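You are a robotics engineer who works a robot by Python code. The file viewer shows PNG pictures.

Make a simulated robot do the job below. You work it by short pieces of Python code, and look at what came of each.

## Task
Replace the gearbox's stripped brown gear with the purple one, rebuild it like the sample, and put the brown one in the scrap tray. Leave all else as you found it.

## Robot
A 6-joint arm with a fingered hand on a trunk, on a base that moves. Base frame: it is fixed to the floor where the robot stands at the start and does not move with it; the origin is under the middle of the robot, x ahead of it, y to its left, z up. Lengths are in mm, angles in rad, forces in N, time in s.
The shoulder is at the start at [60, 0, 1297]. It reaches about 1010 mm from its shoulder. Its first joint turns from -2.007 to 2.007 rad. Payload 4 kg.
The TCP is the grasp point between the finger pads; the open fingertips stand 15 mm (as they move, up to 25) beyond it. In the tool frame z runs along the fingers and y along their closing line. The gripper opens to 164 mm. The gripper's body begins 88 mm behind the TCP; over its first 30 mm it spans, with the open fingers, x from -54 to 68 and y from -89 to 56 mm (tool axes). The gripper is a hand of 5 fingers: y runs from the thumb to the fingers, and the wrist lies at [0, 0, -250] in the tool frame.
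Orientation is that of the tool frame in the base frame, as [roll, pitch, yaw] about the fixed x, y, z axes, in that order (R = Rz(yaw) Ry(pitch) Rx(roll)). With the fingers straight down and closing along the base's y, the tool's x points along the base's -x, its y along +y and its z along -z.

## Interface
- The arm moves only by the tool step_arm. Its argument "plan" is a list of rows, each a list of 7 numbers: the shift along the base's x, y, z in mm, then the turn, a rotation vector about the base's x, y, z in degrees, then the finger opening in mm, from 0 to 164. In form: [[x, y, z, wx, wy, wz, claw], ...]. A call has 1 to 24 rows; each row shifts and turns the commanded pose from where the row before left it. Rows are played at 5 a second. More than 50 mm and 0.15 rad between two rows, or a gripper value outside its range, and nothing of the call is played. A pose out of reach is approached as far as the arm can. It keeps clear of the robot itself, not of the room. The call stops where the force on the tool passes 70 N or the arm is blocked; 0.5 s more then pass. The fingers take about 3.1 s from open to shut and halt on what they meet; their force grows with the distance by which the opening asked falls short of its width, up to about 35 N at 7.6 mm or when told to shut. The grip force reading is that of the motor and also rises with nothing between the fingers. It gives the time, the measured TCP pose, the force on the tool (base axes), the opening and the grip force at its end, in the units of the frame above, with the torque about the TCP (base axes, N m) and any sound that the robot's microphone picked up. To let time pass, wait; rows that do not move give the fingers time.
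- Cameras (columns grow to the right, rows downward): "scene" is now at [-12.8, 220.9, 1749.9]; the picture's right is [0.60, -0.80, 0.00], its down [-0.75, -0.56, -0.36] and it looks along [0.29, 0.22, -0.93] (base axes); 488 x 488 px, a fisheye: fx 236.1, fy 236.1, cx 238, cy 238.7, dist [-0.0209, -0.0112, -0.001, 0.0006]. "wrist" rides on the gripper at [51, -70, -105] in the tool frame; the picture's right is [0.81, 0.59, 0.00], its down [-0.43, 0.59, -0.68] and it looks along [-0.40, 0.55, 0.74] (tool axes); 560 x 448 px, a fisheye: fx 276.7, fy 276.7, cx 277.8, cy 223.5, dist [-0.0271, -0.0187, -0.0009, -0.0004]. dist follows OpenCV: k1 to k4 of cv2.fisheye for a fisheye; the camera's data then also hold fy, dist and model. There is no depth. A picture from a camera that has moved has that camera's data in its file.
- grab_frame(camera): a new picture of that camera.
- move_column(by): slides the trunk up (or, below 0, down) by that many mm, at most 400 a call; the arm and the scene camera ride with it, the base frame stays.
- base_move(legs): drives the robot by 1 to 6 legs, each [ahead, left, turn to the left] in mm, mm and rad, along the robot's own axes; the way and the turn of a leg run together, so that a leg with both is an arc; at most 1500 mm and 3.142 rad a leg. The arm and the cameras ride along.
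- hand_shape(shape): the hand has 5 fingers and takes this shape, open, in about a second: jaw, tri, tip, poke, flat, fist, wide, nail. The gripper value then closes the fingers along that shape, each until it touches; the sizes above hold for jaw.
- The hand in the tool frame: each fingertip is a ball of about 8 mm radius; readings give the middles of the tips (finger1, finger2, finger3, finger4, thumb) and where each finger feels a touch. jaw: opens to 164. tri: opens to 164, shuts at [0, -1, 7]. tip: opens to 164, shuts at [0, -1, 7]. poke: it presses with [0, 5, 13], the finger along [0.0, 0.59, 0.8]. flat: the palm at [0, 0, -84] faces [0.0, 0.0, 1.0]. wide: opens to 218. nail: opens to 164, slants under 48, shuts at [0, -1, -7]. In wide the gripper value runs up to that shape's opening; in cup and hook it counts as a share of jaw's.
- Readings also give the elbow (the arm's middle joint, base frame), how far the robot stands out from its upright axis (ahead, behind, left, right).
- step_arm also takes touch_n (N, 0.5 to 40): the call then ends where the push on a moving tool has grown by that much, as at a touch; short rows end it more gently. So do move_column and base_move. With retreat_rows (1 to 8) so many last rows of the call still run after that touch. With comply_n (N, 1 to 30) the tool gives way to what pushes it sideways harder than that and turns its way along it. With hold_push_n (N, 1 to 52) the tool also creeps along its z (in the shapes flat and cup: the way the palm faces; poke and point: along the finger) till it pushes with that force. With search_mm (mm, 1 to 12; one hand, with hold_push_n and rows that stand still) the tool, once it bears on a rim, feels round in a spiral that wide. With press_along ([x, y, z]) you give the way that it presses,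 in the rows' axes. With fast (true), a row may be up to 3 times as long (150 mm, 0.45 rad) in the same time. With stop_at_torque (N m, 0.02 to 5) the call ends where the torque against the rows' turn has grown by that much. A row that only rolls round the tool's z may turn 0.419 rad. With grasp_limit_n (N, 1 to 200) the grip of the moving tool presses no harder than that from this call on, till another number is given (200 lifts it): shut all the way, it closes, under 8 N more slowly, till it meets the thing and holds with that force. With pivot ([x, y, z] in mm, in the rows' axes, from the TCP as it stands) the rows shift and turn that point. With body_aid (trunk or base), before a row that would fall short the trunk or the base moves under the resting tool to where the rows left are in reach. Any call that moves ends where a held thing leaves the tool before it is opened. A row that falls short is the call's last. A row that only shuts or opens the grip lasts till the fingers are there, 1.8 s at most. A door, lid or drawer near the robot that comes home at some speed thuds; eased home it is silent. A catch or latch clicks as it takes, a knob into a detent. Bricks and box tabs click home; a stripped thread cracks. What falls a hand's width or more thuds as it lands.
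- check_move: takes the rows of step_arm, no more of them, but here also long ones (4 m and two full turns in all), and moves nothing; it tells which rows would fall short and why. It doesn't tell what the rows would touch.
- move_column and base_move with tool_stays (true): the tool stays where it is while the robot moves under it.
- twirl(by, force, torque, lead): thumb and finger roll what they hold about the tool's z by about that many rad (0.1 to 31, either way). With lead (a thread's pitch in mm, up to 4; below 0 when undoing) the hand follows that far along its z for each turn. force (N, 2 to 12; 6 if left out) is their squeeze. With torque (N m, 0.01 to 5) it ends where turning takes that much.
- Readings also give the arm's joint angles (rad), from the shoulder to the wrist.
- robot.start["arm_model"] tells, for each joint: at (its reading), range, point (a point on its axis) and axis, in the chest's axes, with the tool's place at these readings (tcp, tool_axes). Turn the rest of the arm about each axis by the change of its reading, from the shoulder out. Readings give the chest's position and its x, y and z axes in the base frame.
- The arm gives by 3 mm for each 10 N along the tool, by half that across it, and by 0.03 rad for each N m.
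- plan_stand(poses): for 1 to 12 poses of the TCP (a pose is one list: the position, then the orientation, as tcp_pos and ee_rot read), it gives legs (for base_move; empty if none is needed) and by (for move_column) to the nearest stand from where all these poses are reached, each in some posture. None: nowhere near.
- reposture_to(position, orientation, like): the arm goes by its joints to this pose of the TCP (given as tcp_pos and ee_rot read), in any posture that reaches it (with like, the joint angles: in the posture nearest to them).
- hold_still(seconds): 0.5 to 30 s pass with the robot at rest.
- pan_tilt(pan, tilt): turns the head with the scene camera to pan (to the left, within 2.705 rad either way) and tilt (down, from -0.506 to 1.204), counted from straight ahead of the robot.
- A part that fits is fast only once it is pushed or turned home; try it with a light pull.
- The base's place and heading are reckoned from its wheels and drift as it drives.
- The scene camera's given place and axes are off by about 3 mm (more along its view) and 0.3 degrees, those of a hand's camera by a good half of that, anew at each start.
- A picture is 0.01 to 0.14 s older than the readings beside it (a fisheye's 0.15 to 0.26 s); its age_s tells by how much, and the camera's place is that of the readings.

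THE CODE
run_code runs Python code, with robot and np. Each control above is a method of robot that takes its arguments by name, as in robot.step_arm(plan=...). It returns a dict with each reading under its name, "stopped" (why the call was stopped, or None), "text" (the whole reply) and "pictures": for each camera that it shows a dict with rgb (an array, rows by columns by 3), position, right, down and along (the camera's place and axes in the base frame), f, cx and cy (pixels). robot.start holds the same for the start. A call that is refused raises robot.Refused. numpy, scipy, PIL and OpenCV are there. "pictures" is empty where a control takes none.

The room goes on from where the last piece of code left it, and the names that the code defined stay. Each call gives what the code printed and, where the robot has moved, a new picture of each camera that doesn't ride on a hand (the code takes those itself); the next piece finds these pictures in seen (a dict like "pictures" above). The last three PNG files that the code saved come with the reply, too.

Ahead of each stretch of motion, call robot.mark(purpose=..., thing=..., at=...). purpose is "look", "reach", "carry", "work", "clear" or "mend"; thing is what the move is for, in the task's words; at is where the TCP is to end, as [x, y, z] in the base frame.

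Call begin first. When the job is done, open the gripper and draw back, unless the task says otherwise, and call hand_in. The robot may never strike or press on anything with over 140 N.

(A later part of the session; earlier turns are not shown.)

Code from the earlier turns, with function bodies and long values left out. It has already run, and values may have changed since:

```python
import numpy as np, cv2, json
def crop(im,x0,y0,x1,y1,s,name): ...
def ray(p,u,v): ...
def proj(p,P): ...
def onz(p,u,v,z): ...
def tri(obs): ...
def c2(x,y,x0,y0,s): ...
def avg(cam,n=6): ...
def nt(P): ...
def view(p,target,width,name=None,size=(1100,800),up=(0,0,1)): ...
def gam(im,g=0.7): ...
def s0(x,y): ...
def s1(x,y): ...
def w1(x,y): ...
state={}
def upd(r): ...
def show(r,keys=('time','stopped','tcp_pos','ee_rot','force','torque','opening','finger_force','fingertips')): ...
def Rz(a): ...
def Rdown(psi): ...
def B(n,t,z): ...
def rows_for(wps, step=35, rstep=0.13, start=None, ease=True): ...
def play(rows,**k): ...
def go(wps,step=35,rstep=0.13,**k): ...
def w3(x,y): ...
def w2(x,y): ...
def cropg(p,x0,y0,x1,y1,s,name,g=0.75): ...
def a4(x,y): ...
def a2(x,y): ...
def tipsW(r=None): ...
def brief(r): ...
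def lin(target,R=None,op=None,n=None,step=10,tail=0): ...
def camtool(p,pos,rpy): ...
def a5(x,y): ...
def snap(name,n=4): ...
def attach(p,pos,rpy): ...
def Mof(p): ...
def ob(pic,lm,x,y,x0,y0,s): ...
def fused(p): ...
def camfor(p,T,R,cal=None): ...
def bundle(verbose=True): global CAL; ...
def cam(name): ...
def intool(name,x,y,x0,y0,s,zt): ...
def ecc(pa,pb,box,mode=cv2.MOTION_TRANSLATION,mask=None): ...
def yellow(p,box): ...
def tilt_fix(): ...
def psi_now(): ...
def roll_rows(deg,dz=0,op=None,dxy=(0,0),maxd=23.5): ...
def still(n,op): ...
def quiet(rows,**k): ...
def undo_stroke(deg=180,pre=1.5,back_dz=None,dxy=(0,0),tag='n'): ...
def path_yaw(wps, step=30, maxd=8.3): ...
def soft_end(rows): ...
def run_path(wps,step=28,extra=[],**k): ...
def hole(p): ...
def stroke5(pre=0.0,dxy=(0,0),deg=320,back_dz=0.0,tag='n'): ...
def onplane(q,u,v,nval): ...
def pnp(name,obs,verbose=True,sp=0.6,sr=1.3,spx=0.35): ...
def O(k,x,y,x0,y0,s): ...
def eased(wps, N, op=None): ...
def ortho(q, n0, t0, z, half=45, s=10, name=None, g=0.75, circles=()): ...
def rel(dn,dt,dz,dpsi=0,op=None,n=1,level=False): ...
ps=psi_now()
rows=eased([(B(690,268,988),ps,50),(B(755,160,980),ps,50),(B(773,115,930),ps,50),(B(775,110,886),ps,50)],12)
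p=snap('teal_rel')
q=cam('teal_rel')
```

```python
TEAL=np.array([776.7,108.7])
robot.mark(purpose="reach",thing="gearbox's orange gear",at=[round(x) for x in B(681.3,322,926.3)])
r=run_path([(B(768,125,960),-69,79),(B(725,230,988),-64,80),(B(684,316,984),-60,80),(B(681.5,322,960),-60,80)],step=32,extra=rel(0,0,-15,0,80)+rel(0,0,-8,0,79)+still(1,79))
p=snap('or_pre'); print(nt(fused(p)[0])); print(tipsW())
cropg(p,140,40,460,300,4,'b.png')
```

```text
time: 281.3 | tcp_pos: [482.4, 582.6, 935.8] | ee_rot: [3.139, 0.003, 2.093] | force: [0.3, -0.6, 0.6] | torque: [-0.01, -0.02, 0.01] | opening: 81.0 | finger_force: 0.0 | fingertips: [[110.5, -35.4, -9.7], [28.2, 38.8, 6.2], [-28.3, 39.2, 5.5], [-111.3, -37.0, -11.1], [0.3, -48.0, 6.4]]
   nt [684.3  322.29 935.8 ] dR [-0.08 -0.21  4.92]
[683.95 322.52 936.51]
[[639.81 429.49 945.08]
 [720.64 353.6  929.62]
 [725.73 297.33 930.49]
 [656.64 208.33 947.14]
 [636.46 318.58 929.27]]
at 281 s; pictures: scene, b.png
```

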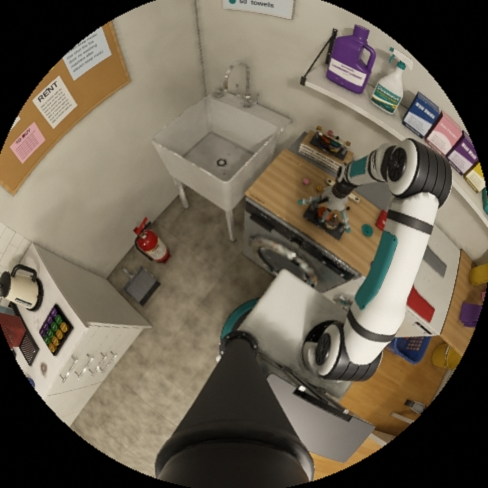

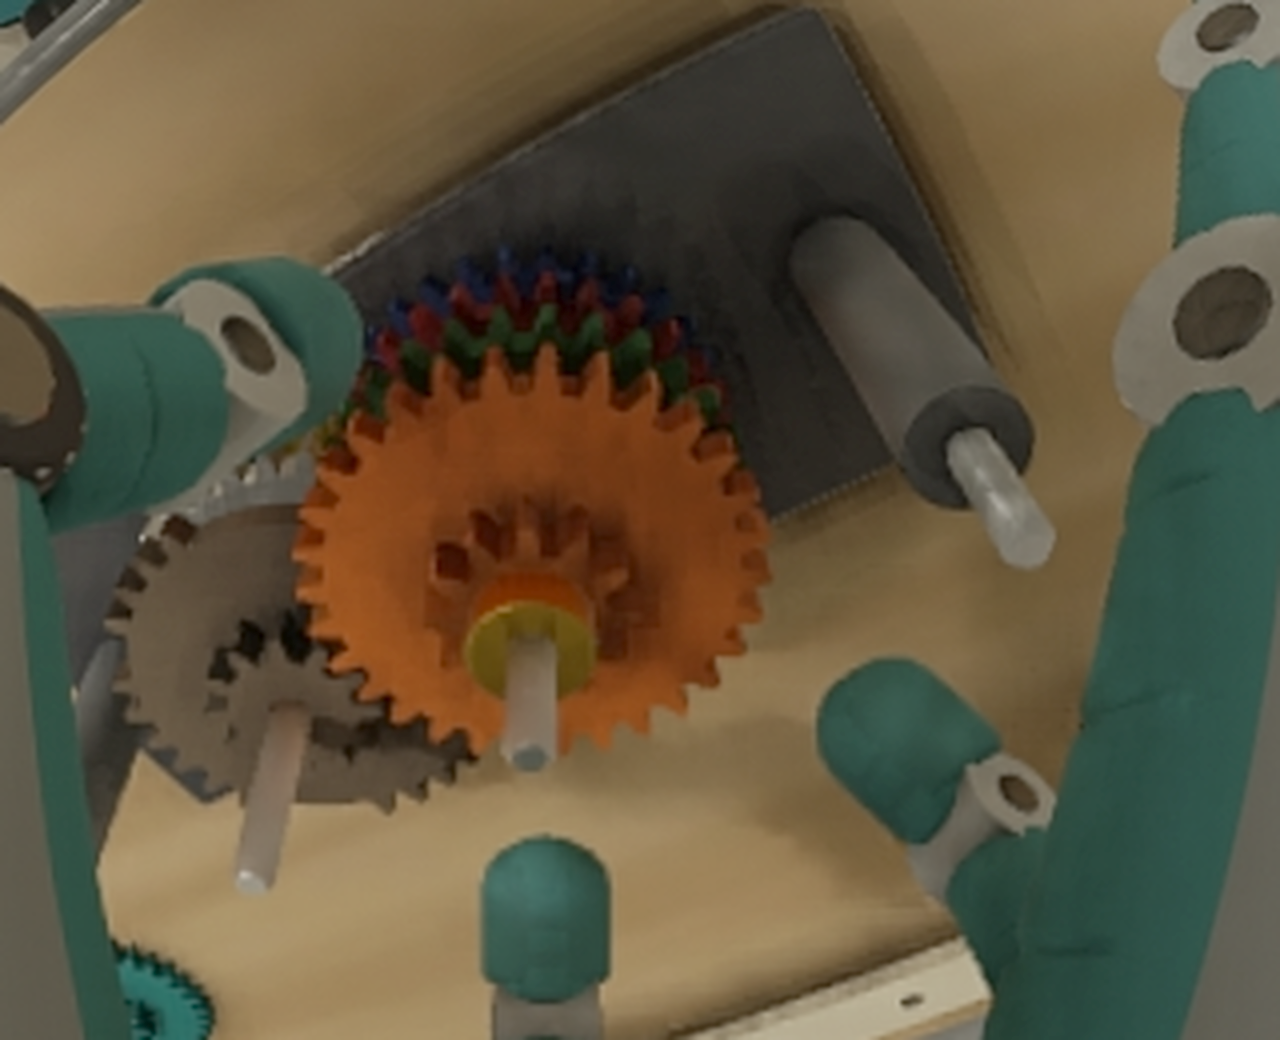

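```python
obs=[('shL',529,758),('shR',253,883),('studL',1030,546),('baseFL',817,8),('baseBR',207,802)]
for lm,x,y in obs: ob('or_pre',lm,x,y,140,40,4)
T,_=pnp('or_pre',[O(k,x,y,140,40,4) for k,x,y in obs]); cur=nt(T)
dn,dt,dz=681.2-cur[0],321.9-cur[1],926.3-cur[2]; print(dn,dt,dz)
r=play(rel(dn,dt,dz*0.6,0,78)+rel(0,0,dz*0.4,0,75)+[[0,0,0,0,0,0,68]]+still(4,48),grasp_limit_n=12)
p=snap('or_grip'); print(nt(fused(p)[0])); print(tipsW())
cropg(p,140,40,460,300,4,'b.png')
```

```text
or_pre tcp [683.91 322.3  937.19] corr [ 0.06 -0.21  0.68 -0.22  1.24 -2.89] res [ 0.3 -0.2 -0.3 -0.3  0.6  1.4 -0.8  0.1 -0.6 -0.6]
-2.714600816064376 -0.4008302918869049 -10.889459203137903
time: 284.4 | tcp_pos: [477.8, 579.6, 926.6] | ee_rot: [3.141, 0.003, 2.093] | force: [0.7, -1.7, 0.4] | mean force: [0.55, -0.33, -0.09] | torque: [0.02, 0.01, -0.01] | opening: 54.9 | finger_force: 12.3 | fingertips: [[92.9, -31.6, 3.0], [20.9, 28.0, 5.1], [-20.6, 27.9, 6.4], [-96.3, -31.6, 1.6], [0.5, -33.2, 6.1]] | touch: [-, [17.2, 24.6, 5.7], [-16.7, 23.9, 5.5], -, [1.6, -27.1, 6.0]]
   nt [678.86 321.53 926.6 ] dR [-0.14 -0.11  4.92]
[679.25 322.25 926.54]
[[639.65 411.47 923.3 ]
 [705.03 344.67 921.45]
 [708.38 303.3  920.28]
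 [655.37 222.93 925.27]
 [645.74 319.25 920.48]]
at 284 s; pictures: scene, b.png
```

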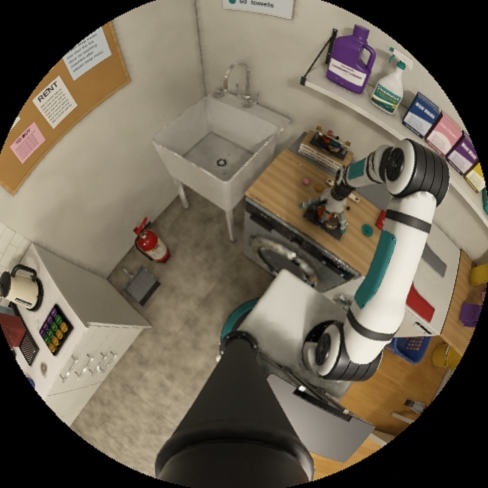

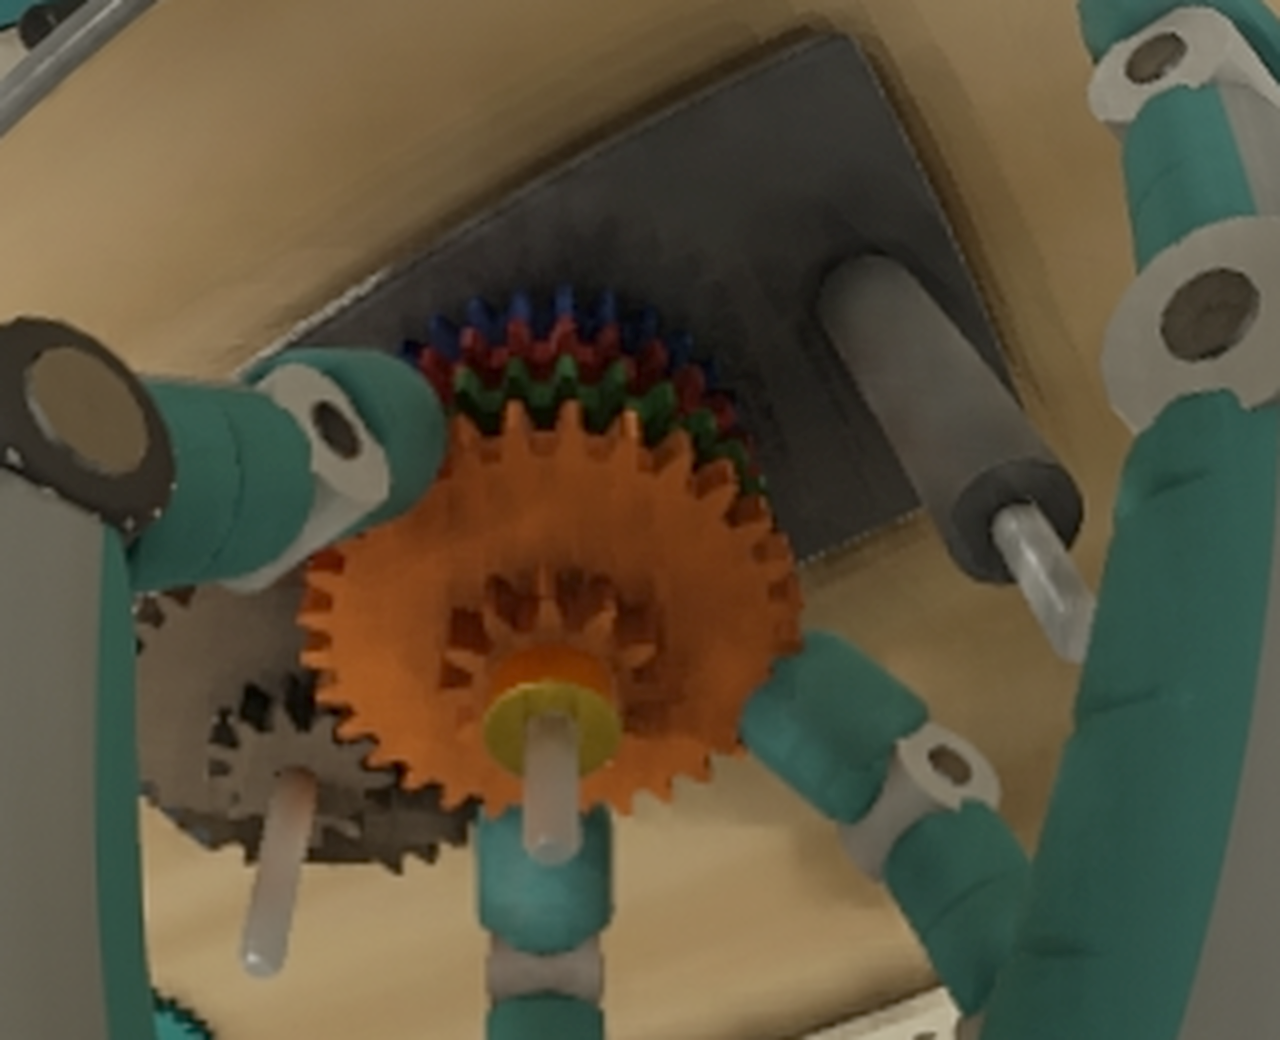

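```python
robot.mark(purpose="carry",thing="gearbox's orange gear and spacer",at=[round(x) for x in B(776.7,108.7,886)])
r=play([[0.2,0.1,2,0,0,0,48]]*2+[[0,0,4.2,0,0,0,48]]*10+still(1,48),touch_n=6)
p=snap('or_up'); print(nt(fused(p)[0])); print(tipsW())
cropg(p,140,40,460,300,4,'b.png')
```

```text
time: 287.1 | tcp_pos: [477.4, 580.2, 970.6] | ee_rot: [3.139, 0.003, 2.093] | force: [0.2, 0.8, 0.2] | torque: [0.0, 0.0, -0.01] | opening: 54.5 | finger_force: 12.2 | fingertips: [[89.7, -28.8, 5.4], [20.9, 28.0, 5.1], [-20.4, 28.4, 6.1], [-88.8, -28.5, 5.0], [0.5, -33.2, 6.1]] | touch: [-, [17.3, 23.8, 6.2], [-15.6, 24.2, 6.0], -, [1.7, -28.6, 5.8]]
   nt [678.75 322.24 970.6 ] dR [-0.08 -0.21  4.92]
[679.45 322.56 971.68]
[[642.61 409.22 964.86]
 [704.93 345.38 965.51]
 [708.76 304.26 964.63]
 [657.74 231.37 965.79]
 [645.64 319.97 964.41]]
at 287 s; pictures: scene, b.png
```

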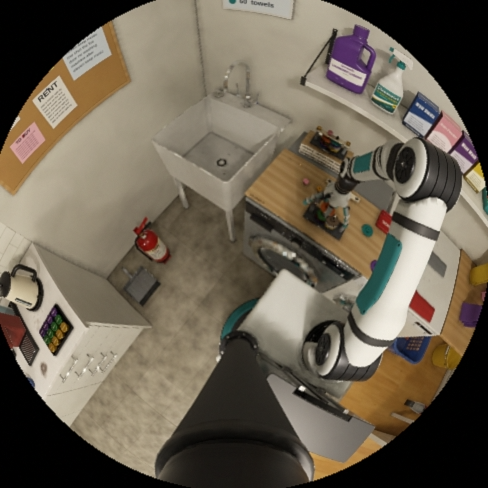

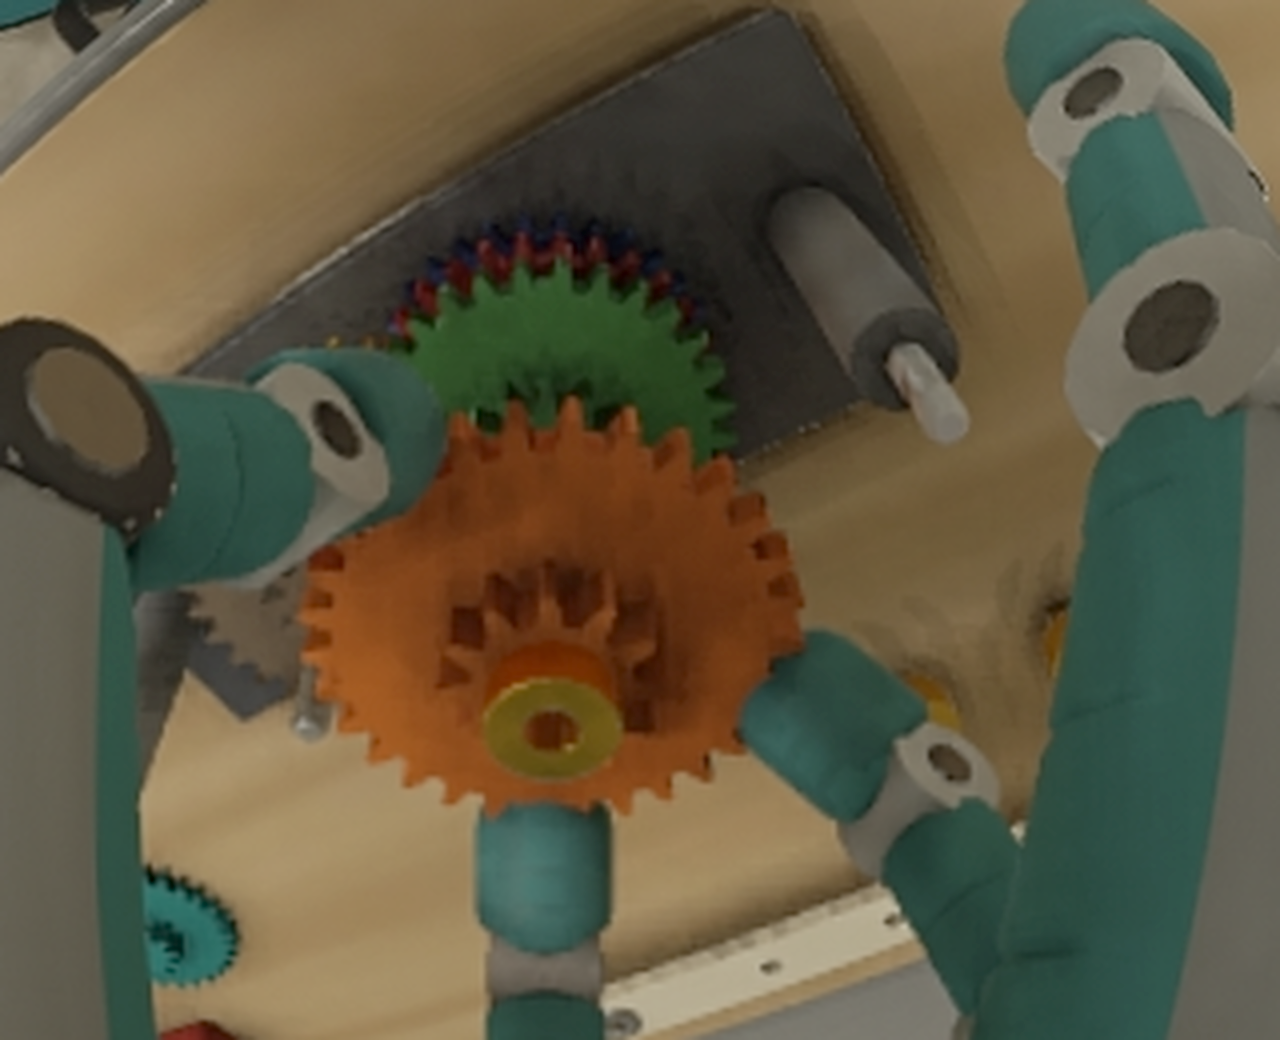

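```python
ps=psi_now()
rows=eased([(B(686,312,988),ps,48),(B(755,170,982),-63,48),(B(774,115,935),-65,48),(B(776,108.7,900),-65,48)],16)+still(1,48)
r=play(rows)
p=snap('or_above'); print(nt(fused(p)[0])); print(tipsW())
cropg(p,140,40,460,300,4,'b.png')
q=cam('or_above')
ortho(q,777,110,868.3,45,10,'a.png',circles=[(TEAL[0],TEAL[1],31.7)]);
```

```text
time: 290.7 | tcp_pos: [658.6, 428.0, 901.1] | ee_rot: [3.138, 0.005, 2.007] | force: [-0.4, -0.3, -0.8] | torque: [-0.01, 0.0, -0.02] | opening: 54.1 | finger_force: 11.9 | fingertips: [[89.7, -28.8, 5.4], [21.4, 27.9, 7.1], [-20.4, 28.4, 6.1], [-88.8, -28.5, 5.0], [0.5, -33.2, 6.1]] | touch: [-, [18.2, 24.1, 6.9], [-15.2, 25.6, 5.7], -, [0.7, -28.2, 6.4]]
   nt [778.07 107.45 901.1 ] dR [-0.17 -0.31 -0.01]
[777.47 107.46 900.77]
[[749.54 197.21 895.15]
 [806.06 128.74 893.99]
 [806.43  86.94 895.2 ]
 [749.34  18.71 896.44]
 [744.89 108.02 894.88]]
at 291 s; pictures: scene, b.png, a.png
```

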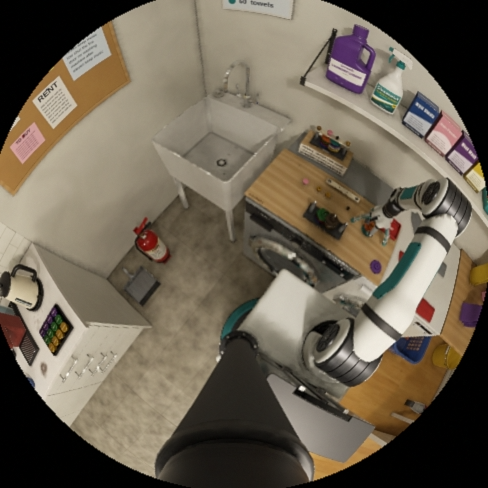

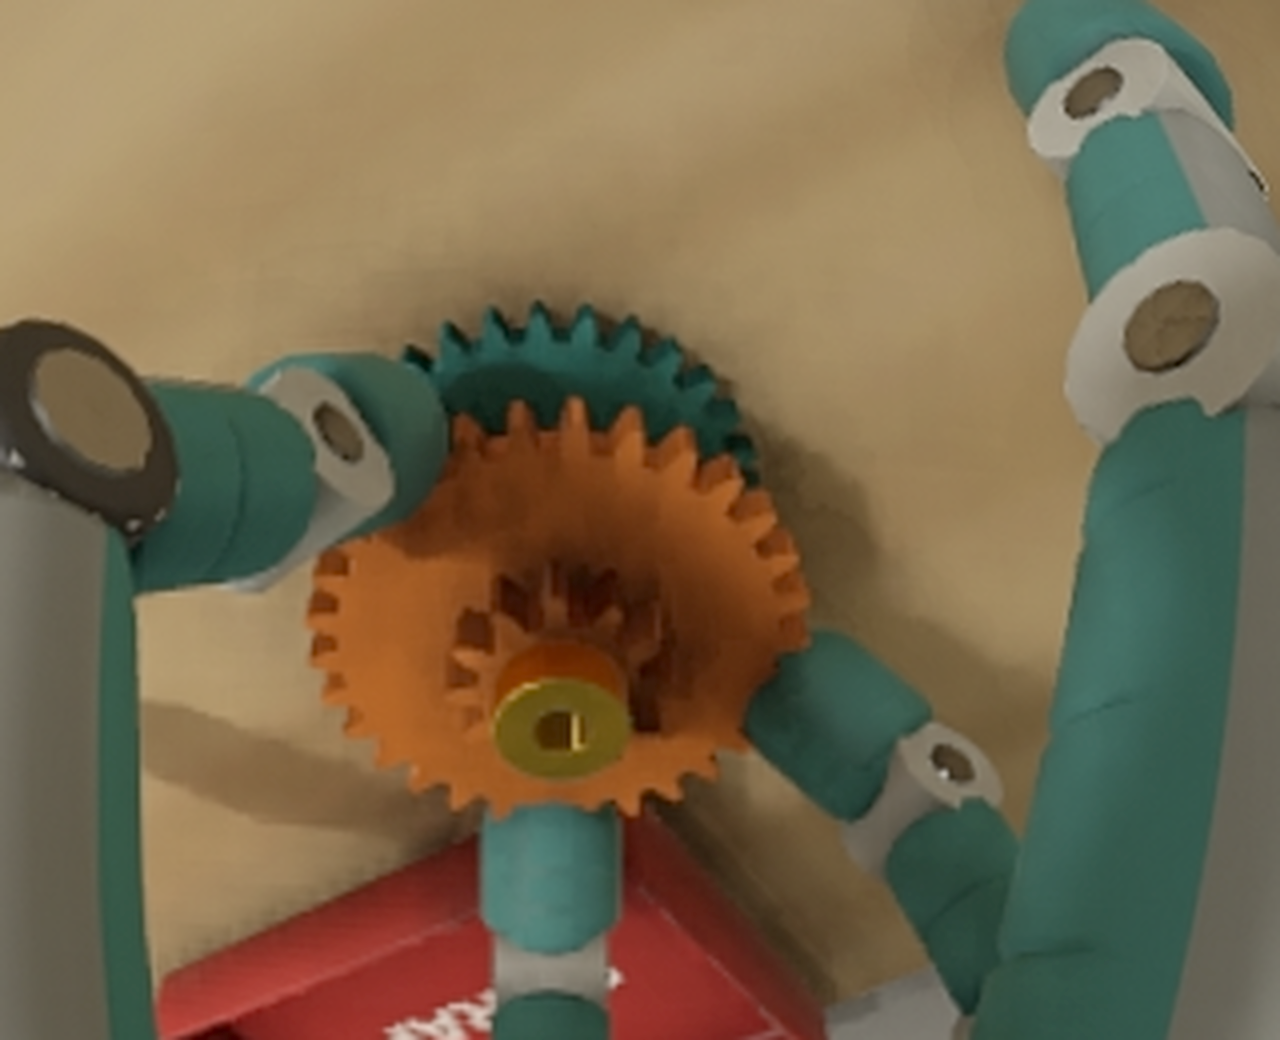

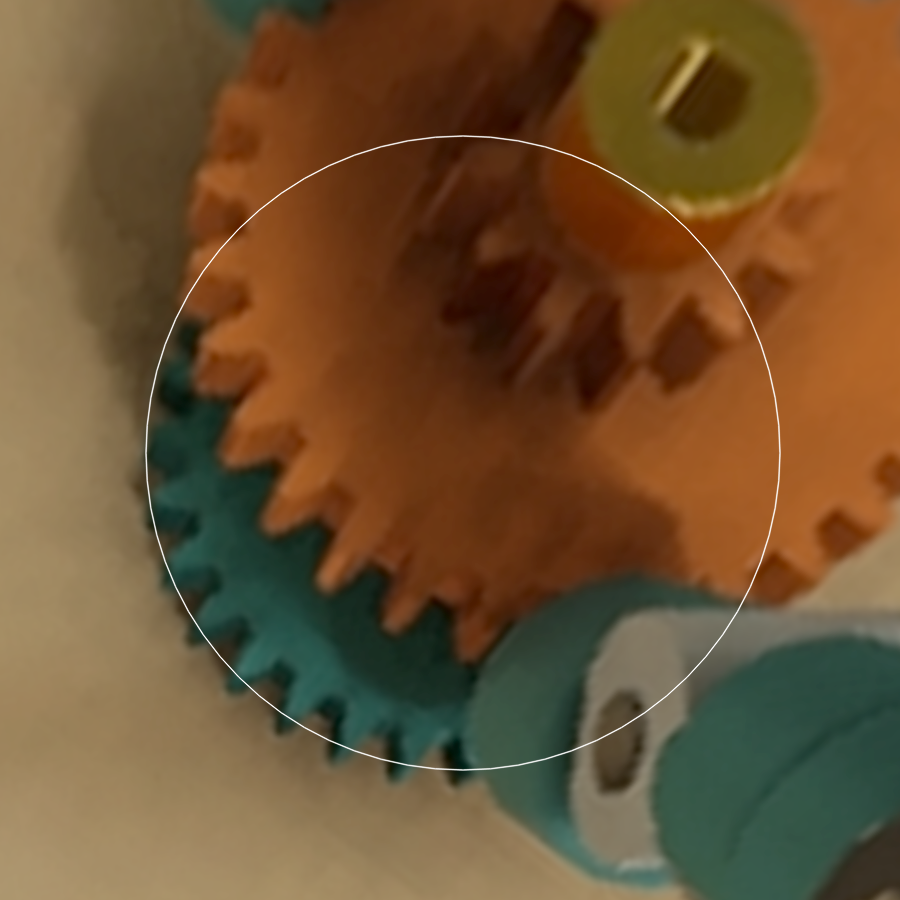

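```python
r=play(rel(-0.7,0,-4,0,48)+rel(0,0,-4,0,48)+rel(0,0,-2.5,0,48)+[[0,0,-0.8,0,0,0,48]]*10,touch_n=1.8)
p=snap('or_down'); print(nt(fused(p)[0])); cropg(p,140,40,460,300,3,'a.png')
if r['stopped'] and state['pos'][2]<889:
    robot.mark(purpose="clear",thing="gearbox's orange gear",at=[658,428,915])
    r=play([[0,0,0,0,0,0,54],[0,0,0,0,0,0,58],[0,0,0,0,0,0,62],[0,0,0.5,0,0,0,66],[0,0,1,0,0,0,71],[0,0,4,0,0,0,75],[0,0,10,0,0,0,79],[0,0,12,0,0,0,79],[0,0,0,0,0,0,79]])
    p=snap('or_rel'); print(nt(fused(p)[0])); crop(p['rgb'],0,0,560,448,2,'b.png')
```

```text
time: 293.4 | tcp_pos: [657.4, 428.5, 885.1] | ee_rot: [3.138, 0.005, 2.007] | force: [0.7, 0.4, -0.1] | torque: [0.01, 0.04, -0.01] | opening: 54.6 | finger_force: 11.6 | fingertips: [[89.7, -28.8, 5.4], [19.4, 29.4, 6.3], [-20.4, 28.4, 6.1], [-88.8, -28.5, 5.0], [0.5, -33.2, 6.1]] | touch: [-, [16.6, 23.3, 5.7], [-16.1, 25.6, 6.1], -, [0.8, -28.7, 5.6]] | stopped in row 11: the force on the tool changed by as much as was asked; the commanded pose now lies on the row's line, as far along as the tool got
   nt [777.2  108.42 885.1 ] dR [-0.17 -0.31 -0.01]
[776.58 109.5  885.6 ]
time: 296.2 | tcp_pos: [657.1, 427.7, 913.0] | ee_rot: [3.141, -0.002, 2.01] | force: [-0.4, -0.2, 0.4] | torque: [-0.01, 0.01, 0.0] | opening: 79.1 | finger_force: 0.1 | fingertips: [[112.8, -37.1, -10.2], [28.3, 37.1, 6.8], [-27.5, 38.0, 7.2], [-112.3, -35.4, -11.3], [0.1, -48.4, 5.9]]
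   nt [776.58 107.82 913.  ] dR [0.12 0.02 0.16]
[775.89 108.11 913.21]
at 296 s; pictures: scene, a.png, b.png
```

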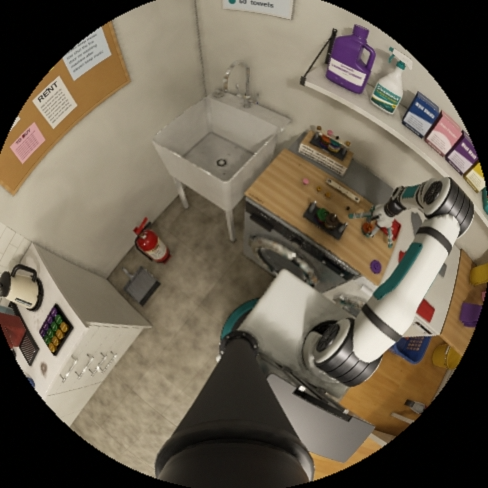

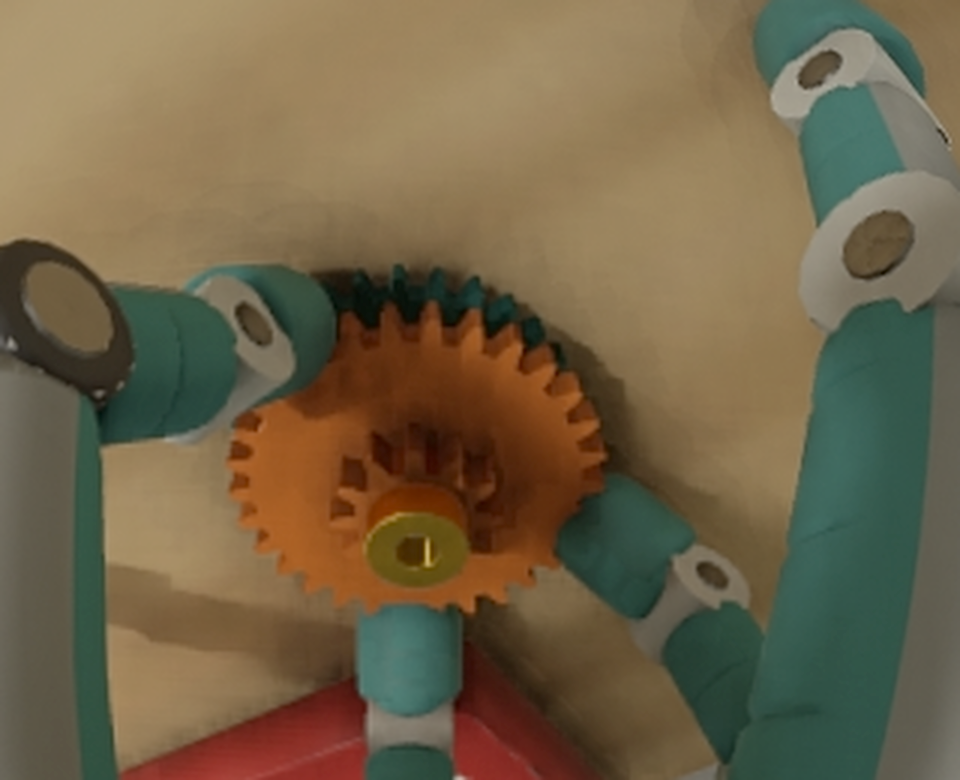

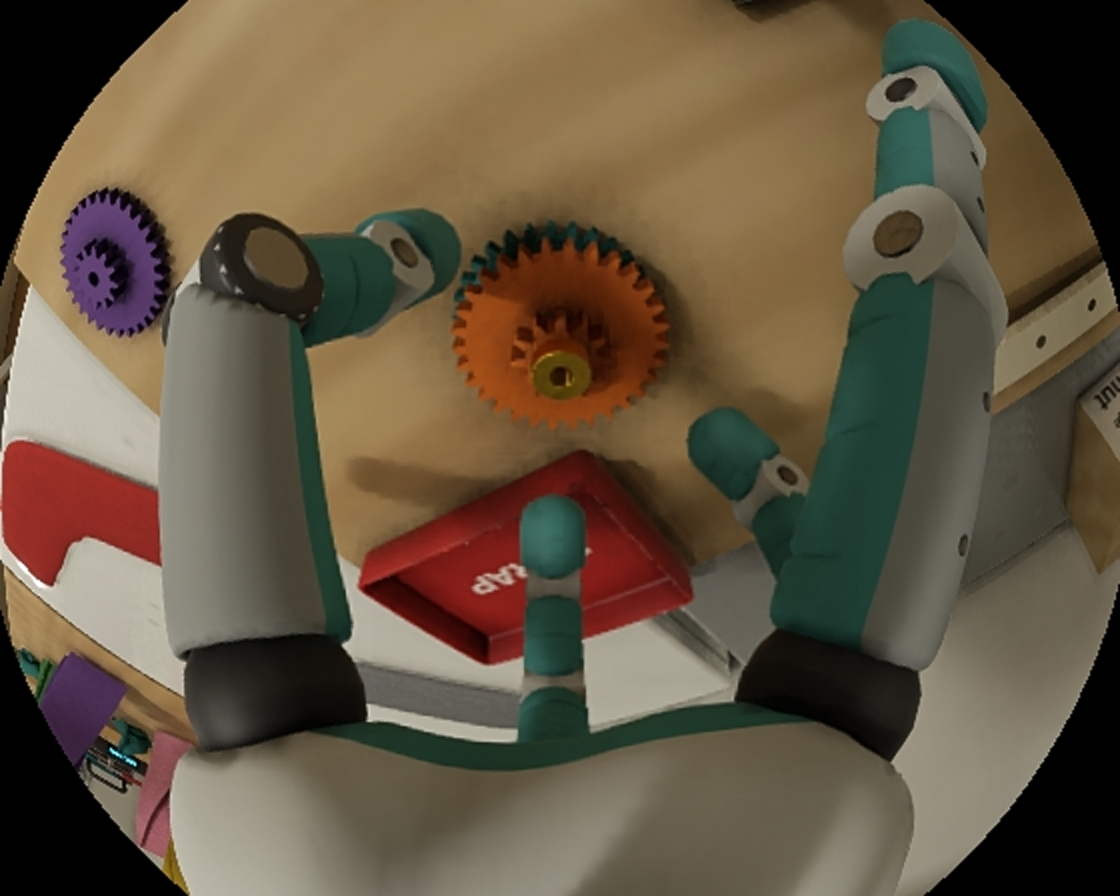

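```python
q=cam('or_rel')
for n_,(x,y) in dict(NL=(582,450),NR=(367,553),FL=(690,570)).items(): print(n_,nt(onz(q,*c2(x,y,0,0,2),861.5)))
for z in (876,880,884,888):
    print(z,[nt(onz(q,*c2(x,y,0,0,2),z))[:2] for x,y in [(360,585),(693,600),(489,664)]])
print('purple hole',nt(onz(q,*c2(93,278,0,0,2),875.8)), nt(onz(cam('teal_rel'),*c2(89,330,0,0,2),875.8)))
robot.mark(purpose="reach",thing="stripped brown gear",at=[round(x) for x in B(681.6,279.6,919)])
r=run_path([(B(768,122,962),-66,80),(B(725,205,988),-68,80),(B(685,274,984),-70,80),(B(681.0,279.3,958),-70,80)],step=32,extra=rel(0,0,-18,0,80)+rel(0,0,-10,0,79)+still(1,79))
p=snap('bw_pre'); print(nt(fused(p)[0])); print(tipsW())
cropg(p,140,40,460,300,4,'b.png')
```

```text
NL [832.14  81.45 861.5 ]
NR [827.64 -45.25 861.5 ]
FL [934.97  79.58 861.5 ]
876 [array([832.35, -52.29]), array([940.46,  76.4 ]), array([935.58, -56.17])]
880 [array([828.84, -46.41]), array([933.94,  78.69]), array([929.2 , -50.18])]
884 [array([825.34, -40.52]), array([927.42,  80.99]), array([922.81, -44.19])]
888 [array([821.84, -34.64]), array([920.9 ,  83.28]), array([916.43, -38.19])]
purple hole [645.07  -6.52 875.8 ] [645.25  -6.93 875.8 ]
time: 298.8 | tcp_pos: [498.1, 543.0, 930.2] | ee_rot: [-3.14, 0.006, 1.923] | force: [-0.6, 0.4, -0.3] | torque: [0.0, -0.02, 0.01] | opening: 79.1 | finger_force: 0.1 | fingertips: [[112.8, -37.1, -10.2], [28.3, 37.1, 6.8], [-27.5, 38.0, 7.2], [-112.3, -35.4, -11.3], [0.1, -48.4, 5.9]]
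   nt [681.67 279.77 930.2 ] dR [-0.35 -0.05 -4.82]
[681.06 280.41 930.1 ]
[[654.52 395.42 939.78]
 [721.08 304.71 923.17]
 [717.13 249.04 923.1 ]
 [636.69 171.03 942.23]
 [633.45 284.03 924.38]]
at 299 s; pictures: scene, b.png
```

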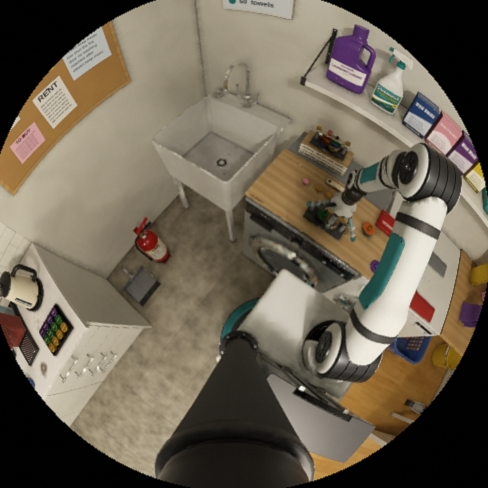

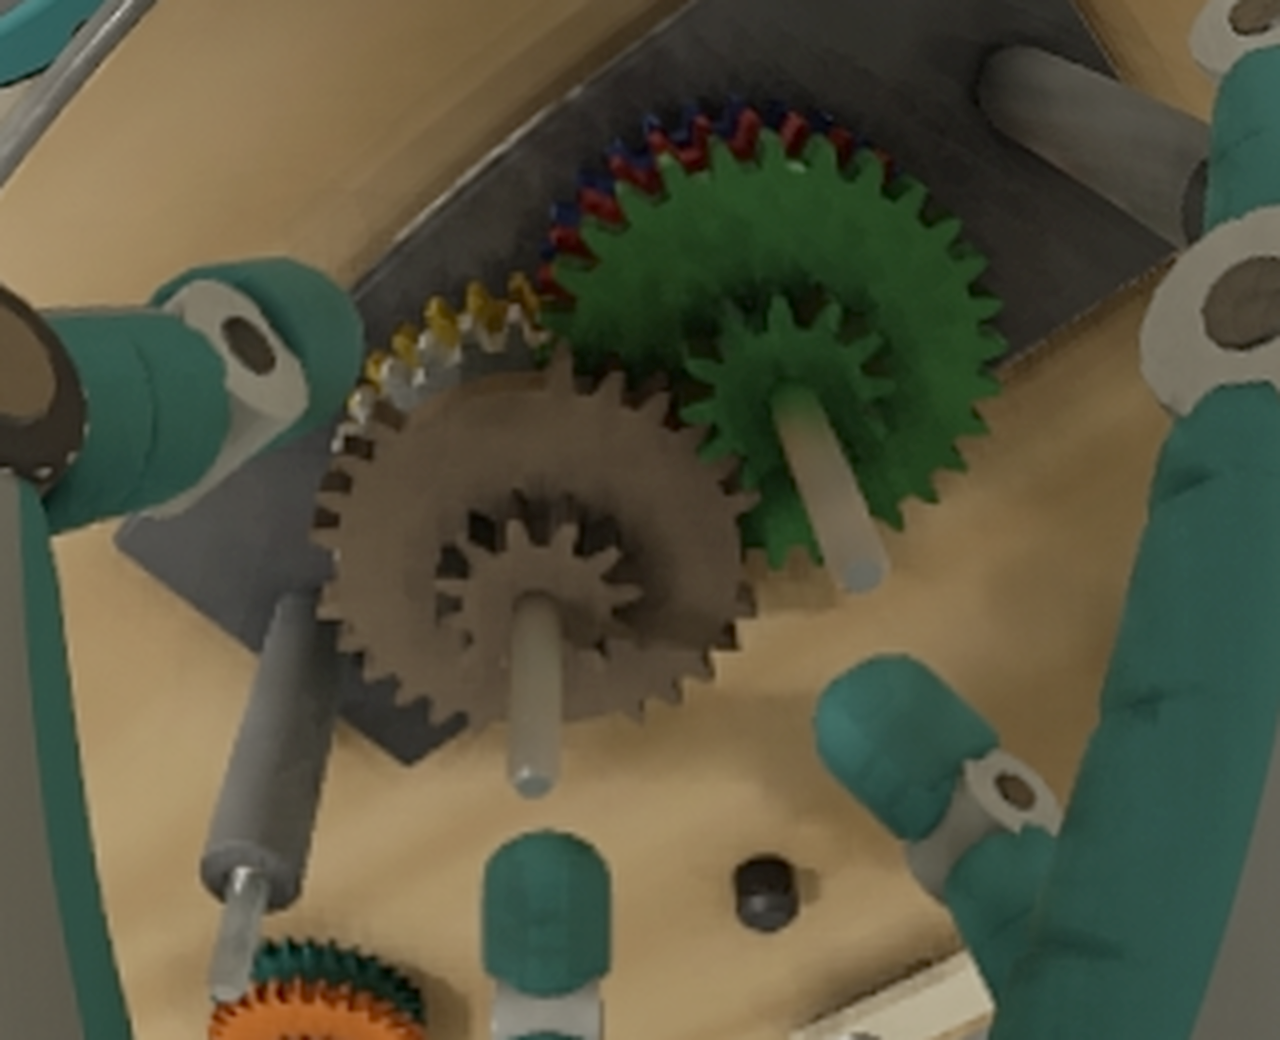

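```python
obs=[('shL',862,575),('shR',532,781),('studR',228,987),('baseFR',113,541),('baseBR',411,766),('capP',767,908)]
for lm,x,y in obs: ob('bw_pre',lm,x,y,140,40,4)
T,_=pnp('bw_pre',[O(k,x,y,140,40,4) for k,x,y in obs]); cur=nt(T)
dn,dt,dz=681.3-cur[0],279.5-cur[1],919.3-cur[2]; print(dn,dt,dz)
r=play(rel(dn*0.7,dt*0.7,dz*0.6,0,78,level=True)+rel(0,0,dz*0.4,0,75)+[[0,0,0,0,0,0,68]]+still(4,48),grasp_limit_n=12)
p=snap('bw_grip'); print(nt(fused(p)[0])); print(tipsW())
cropg(p,140,40,460,300,4,'a.png')
if 50<r['opening']<60 and abs(r['mean force'][2])<2:
    robot.mark(purpose="carry",thing="stripped brown gear",at=[round(x) for x in B(881,17,880)])
    r=play([[0,0,2,0,0,0,48]]*2+[[0,0,5,0,0,0,48]]*10+still(1,48),touch_n=6)
    p=snap('bw_up'); print(nt(fused(p)[0])); cropg(p,140,40,460,300,4,'b.png')
```

```text
bw_pre tcp [682.37 280.77 935.19] corr [ 1.04  0.88  5.09  2.02  0.6  -1.44] res [ 0.   0.4  0.5  0.5 -0.9 -0.5  0.3 -0.2 -1.  -0.8  1.   0.3]
-1.071254804482578 -1.2734550571097998 -15.892400024131348
time: 301.7 | tcp_pos: [496.5, 543.7, 912.9] | ee_rot: [3.137, 0.001, 1.924] | force: [-0.3, 1.4, -0.2] | mean force: [0.31, 0.45, -0.14] | torque: [0.0, -0.02, -0.05] | opening: 53.9 | finger_force: 12.0 | fingertips: [[96.0, -31.7, 2.1], [20.7, 28.2, 6.1], [-19.0, 26.9, 6.2], [-98.5, -32.4, 1.0], [-0.5, -31.8, 4.2]] | touch: [-, [18.6, 23.9, 4.3], [-16.1, 23.3, 4.0], -, [-1.2, -27.5, 0.0]]
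   nt [680.52 281.09 912.9 ] dR [ 0.05 -0.27 -4.76]
[679.71 280.49 913.2 ]
[[657.18 379.45 910.56]
 [710.42 299.28 906.91]
 [705.72 259.84 906.84]
 [639.8  185.72 911.85]
 [648.82 283.31 908.55]]
time: 304.8 | tcp_pos: [496.9, 541.9, 966.5] | ee_rot: [3.137, 0.001, 1.924] | force: [-0.3, -0.5, -0.2] | torque: [0.05, -0.02, 0.01] | opening: 48.2 | finger_force: 0.1 | fingertips: [[112.3, -37.0, -10.2], [18.8, 25.4, 5.7], [-19.0, 25.9, 6.0], [-112.5, -35.4, -11.1], [0.1, -31.5, 6.8]] | stopped in row 13: the held thing left the tool; the commanded pose is now the measured one
   nt [680.12 279.29 966.5 ] dR [ 0.05 -0.27 -4.76]
[680.04 279.74 966.98]
at 305 s; pictures: scene, a.png, b.png
```

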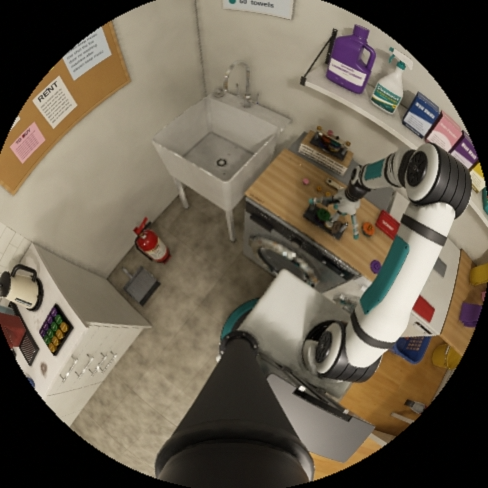

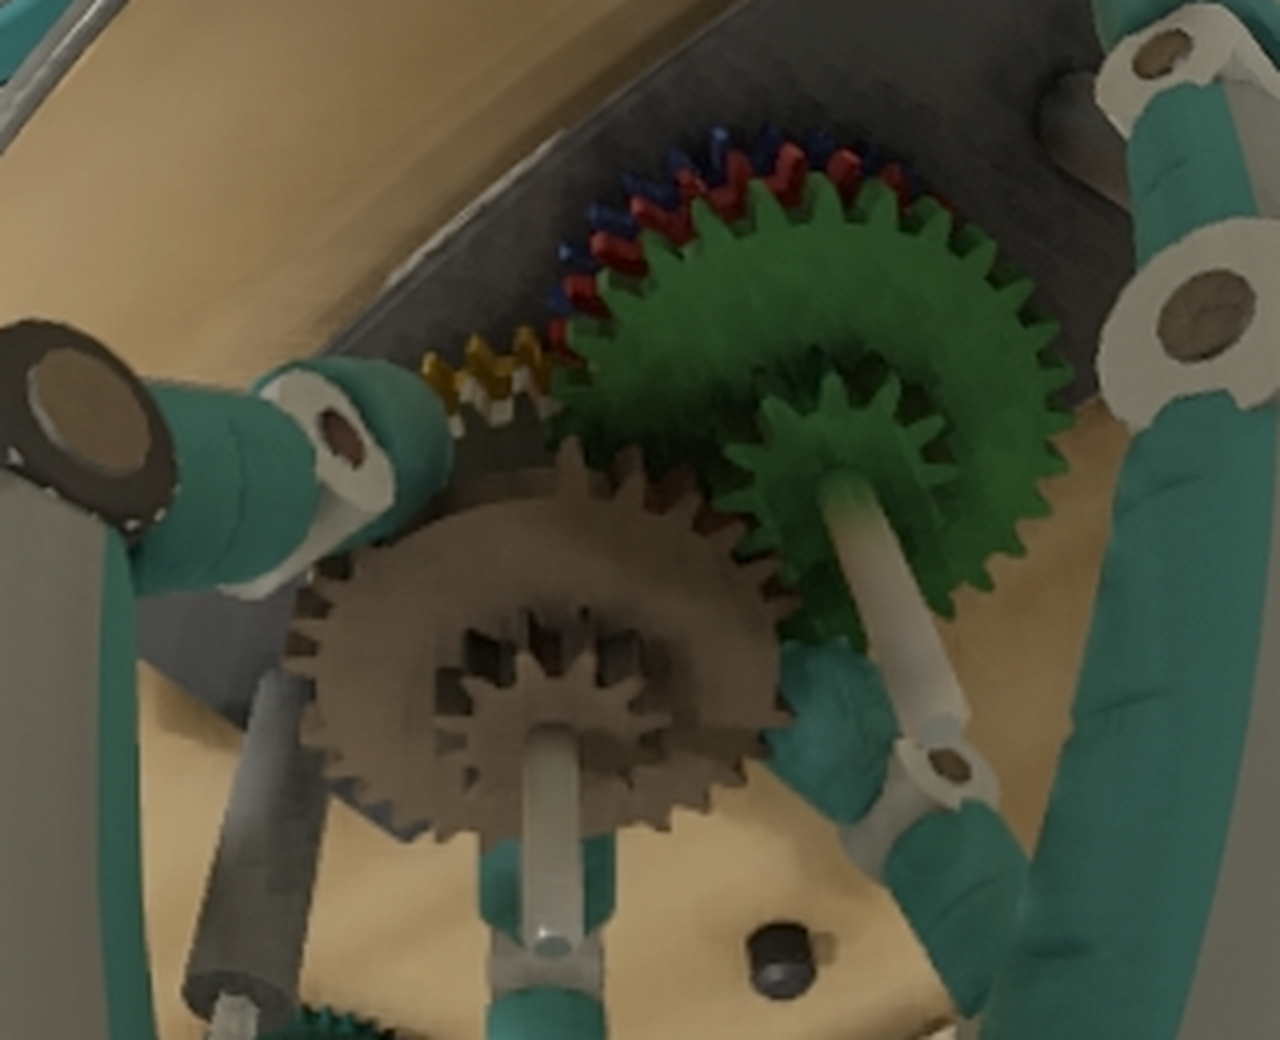

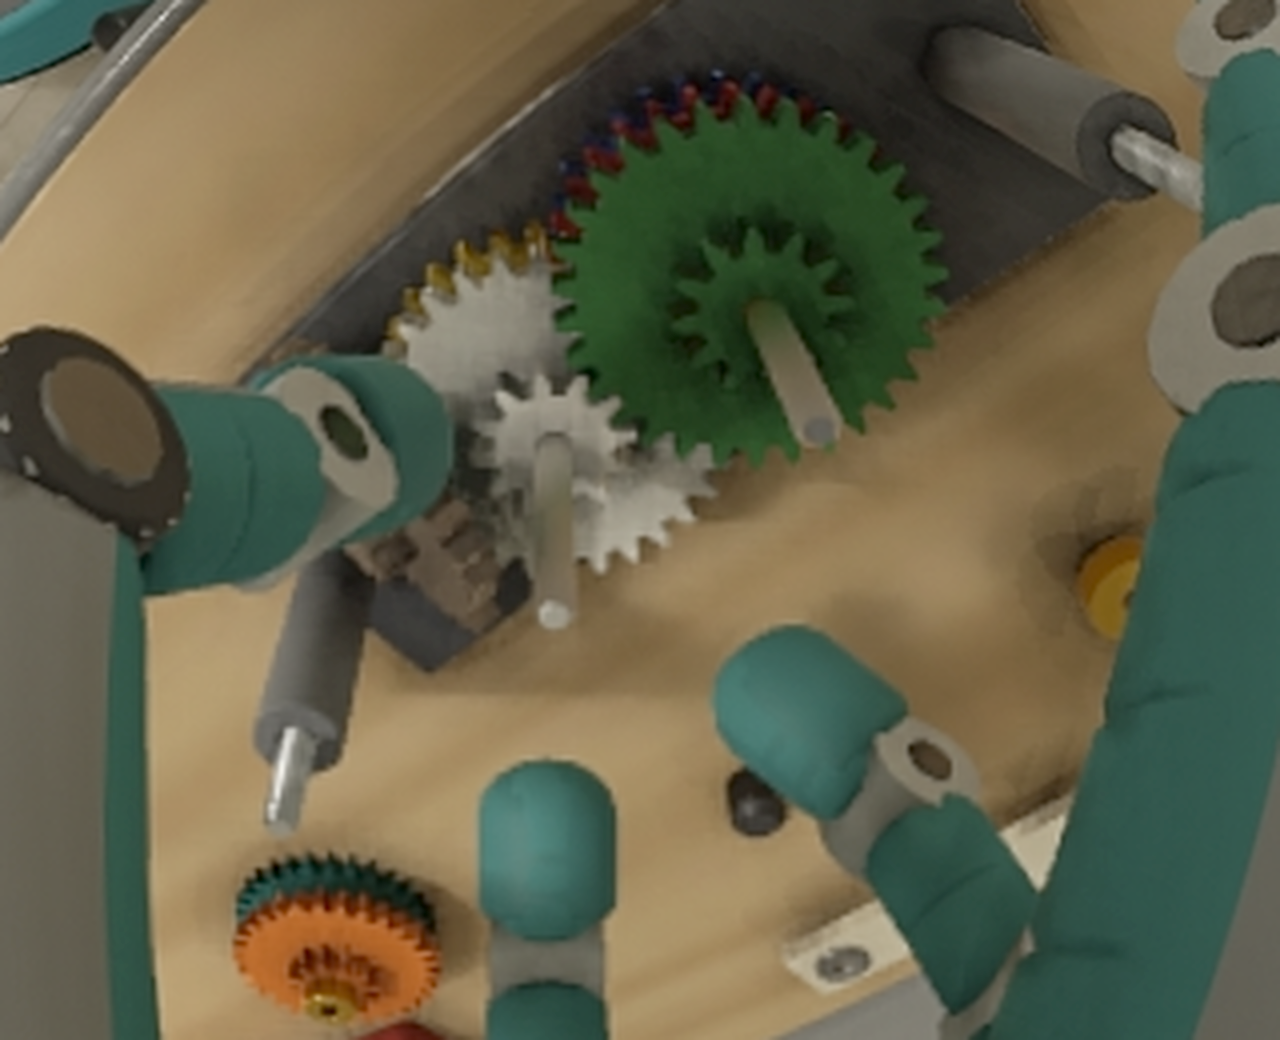

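```python
r=upd(robot.hold_still(seconds=1.0)); brief(r)
p=snap('bw_fell'); crop(p['rgb'],0,0,560,448,2,'a.png')
S=avg('scene',6); crop(S['rgb'],280,170,400,290,8,'b.png')
```

```text
time: 305.8 | tcp_pos: [496.9, 541.9, 966.6] | ee_rot: [3.137, 0.001, 1.924] | force: [-0.1, 0.6, 0.0] | mean force: [0.01, -0.15, 0.19] | torque: [0.02, 0.0, 0.01] | opening: 48.2 | finger_force: 0.0 | fingertips: [[112.3, -36.4, -11.8], [18.8, 25.4, 5.7], [-18.5, 24.8, 6.1], [-112.5, -35.4, -11.1], [0.1, -31.5, 6.8]]
   nt [680.12 279.29 966.6 ] dR [ 0.05 -0.27 -4.76]
at 306 s; pictures: scene, a.png, b.png
```

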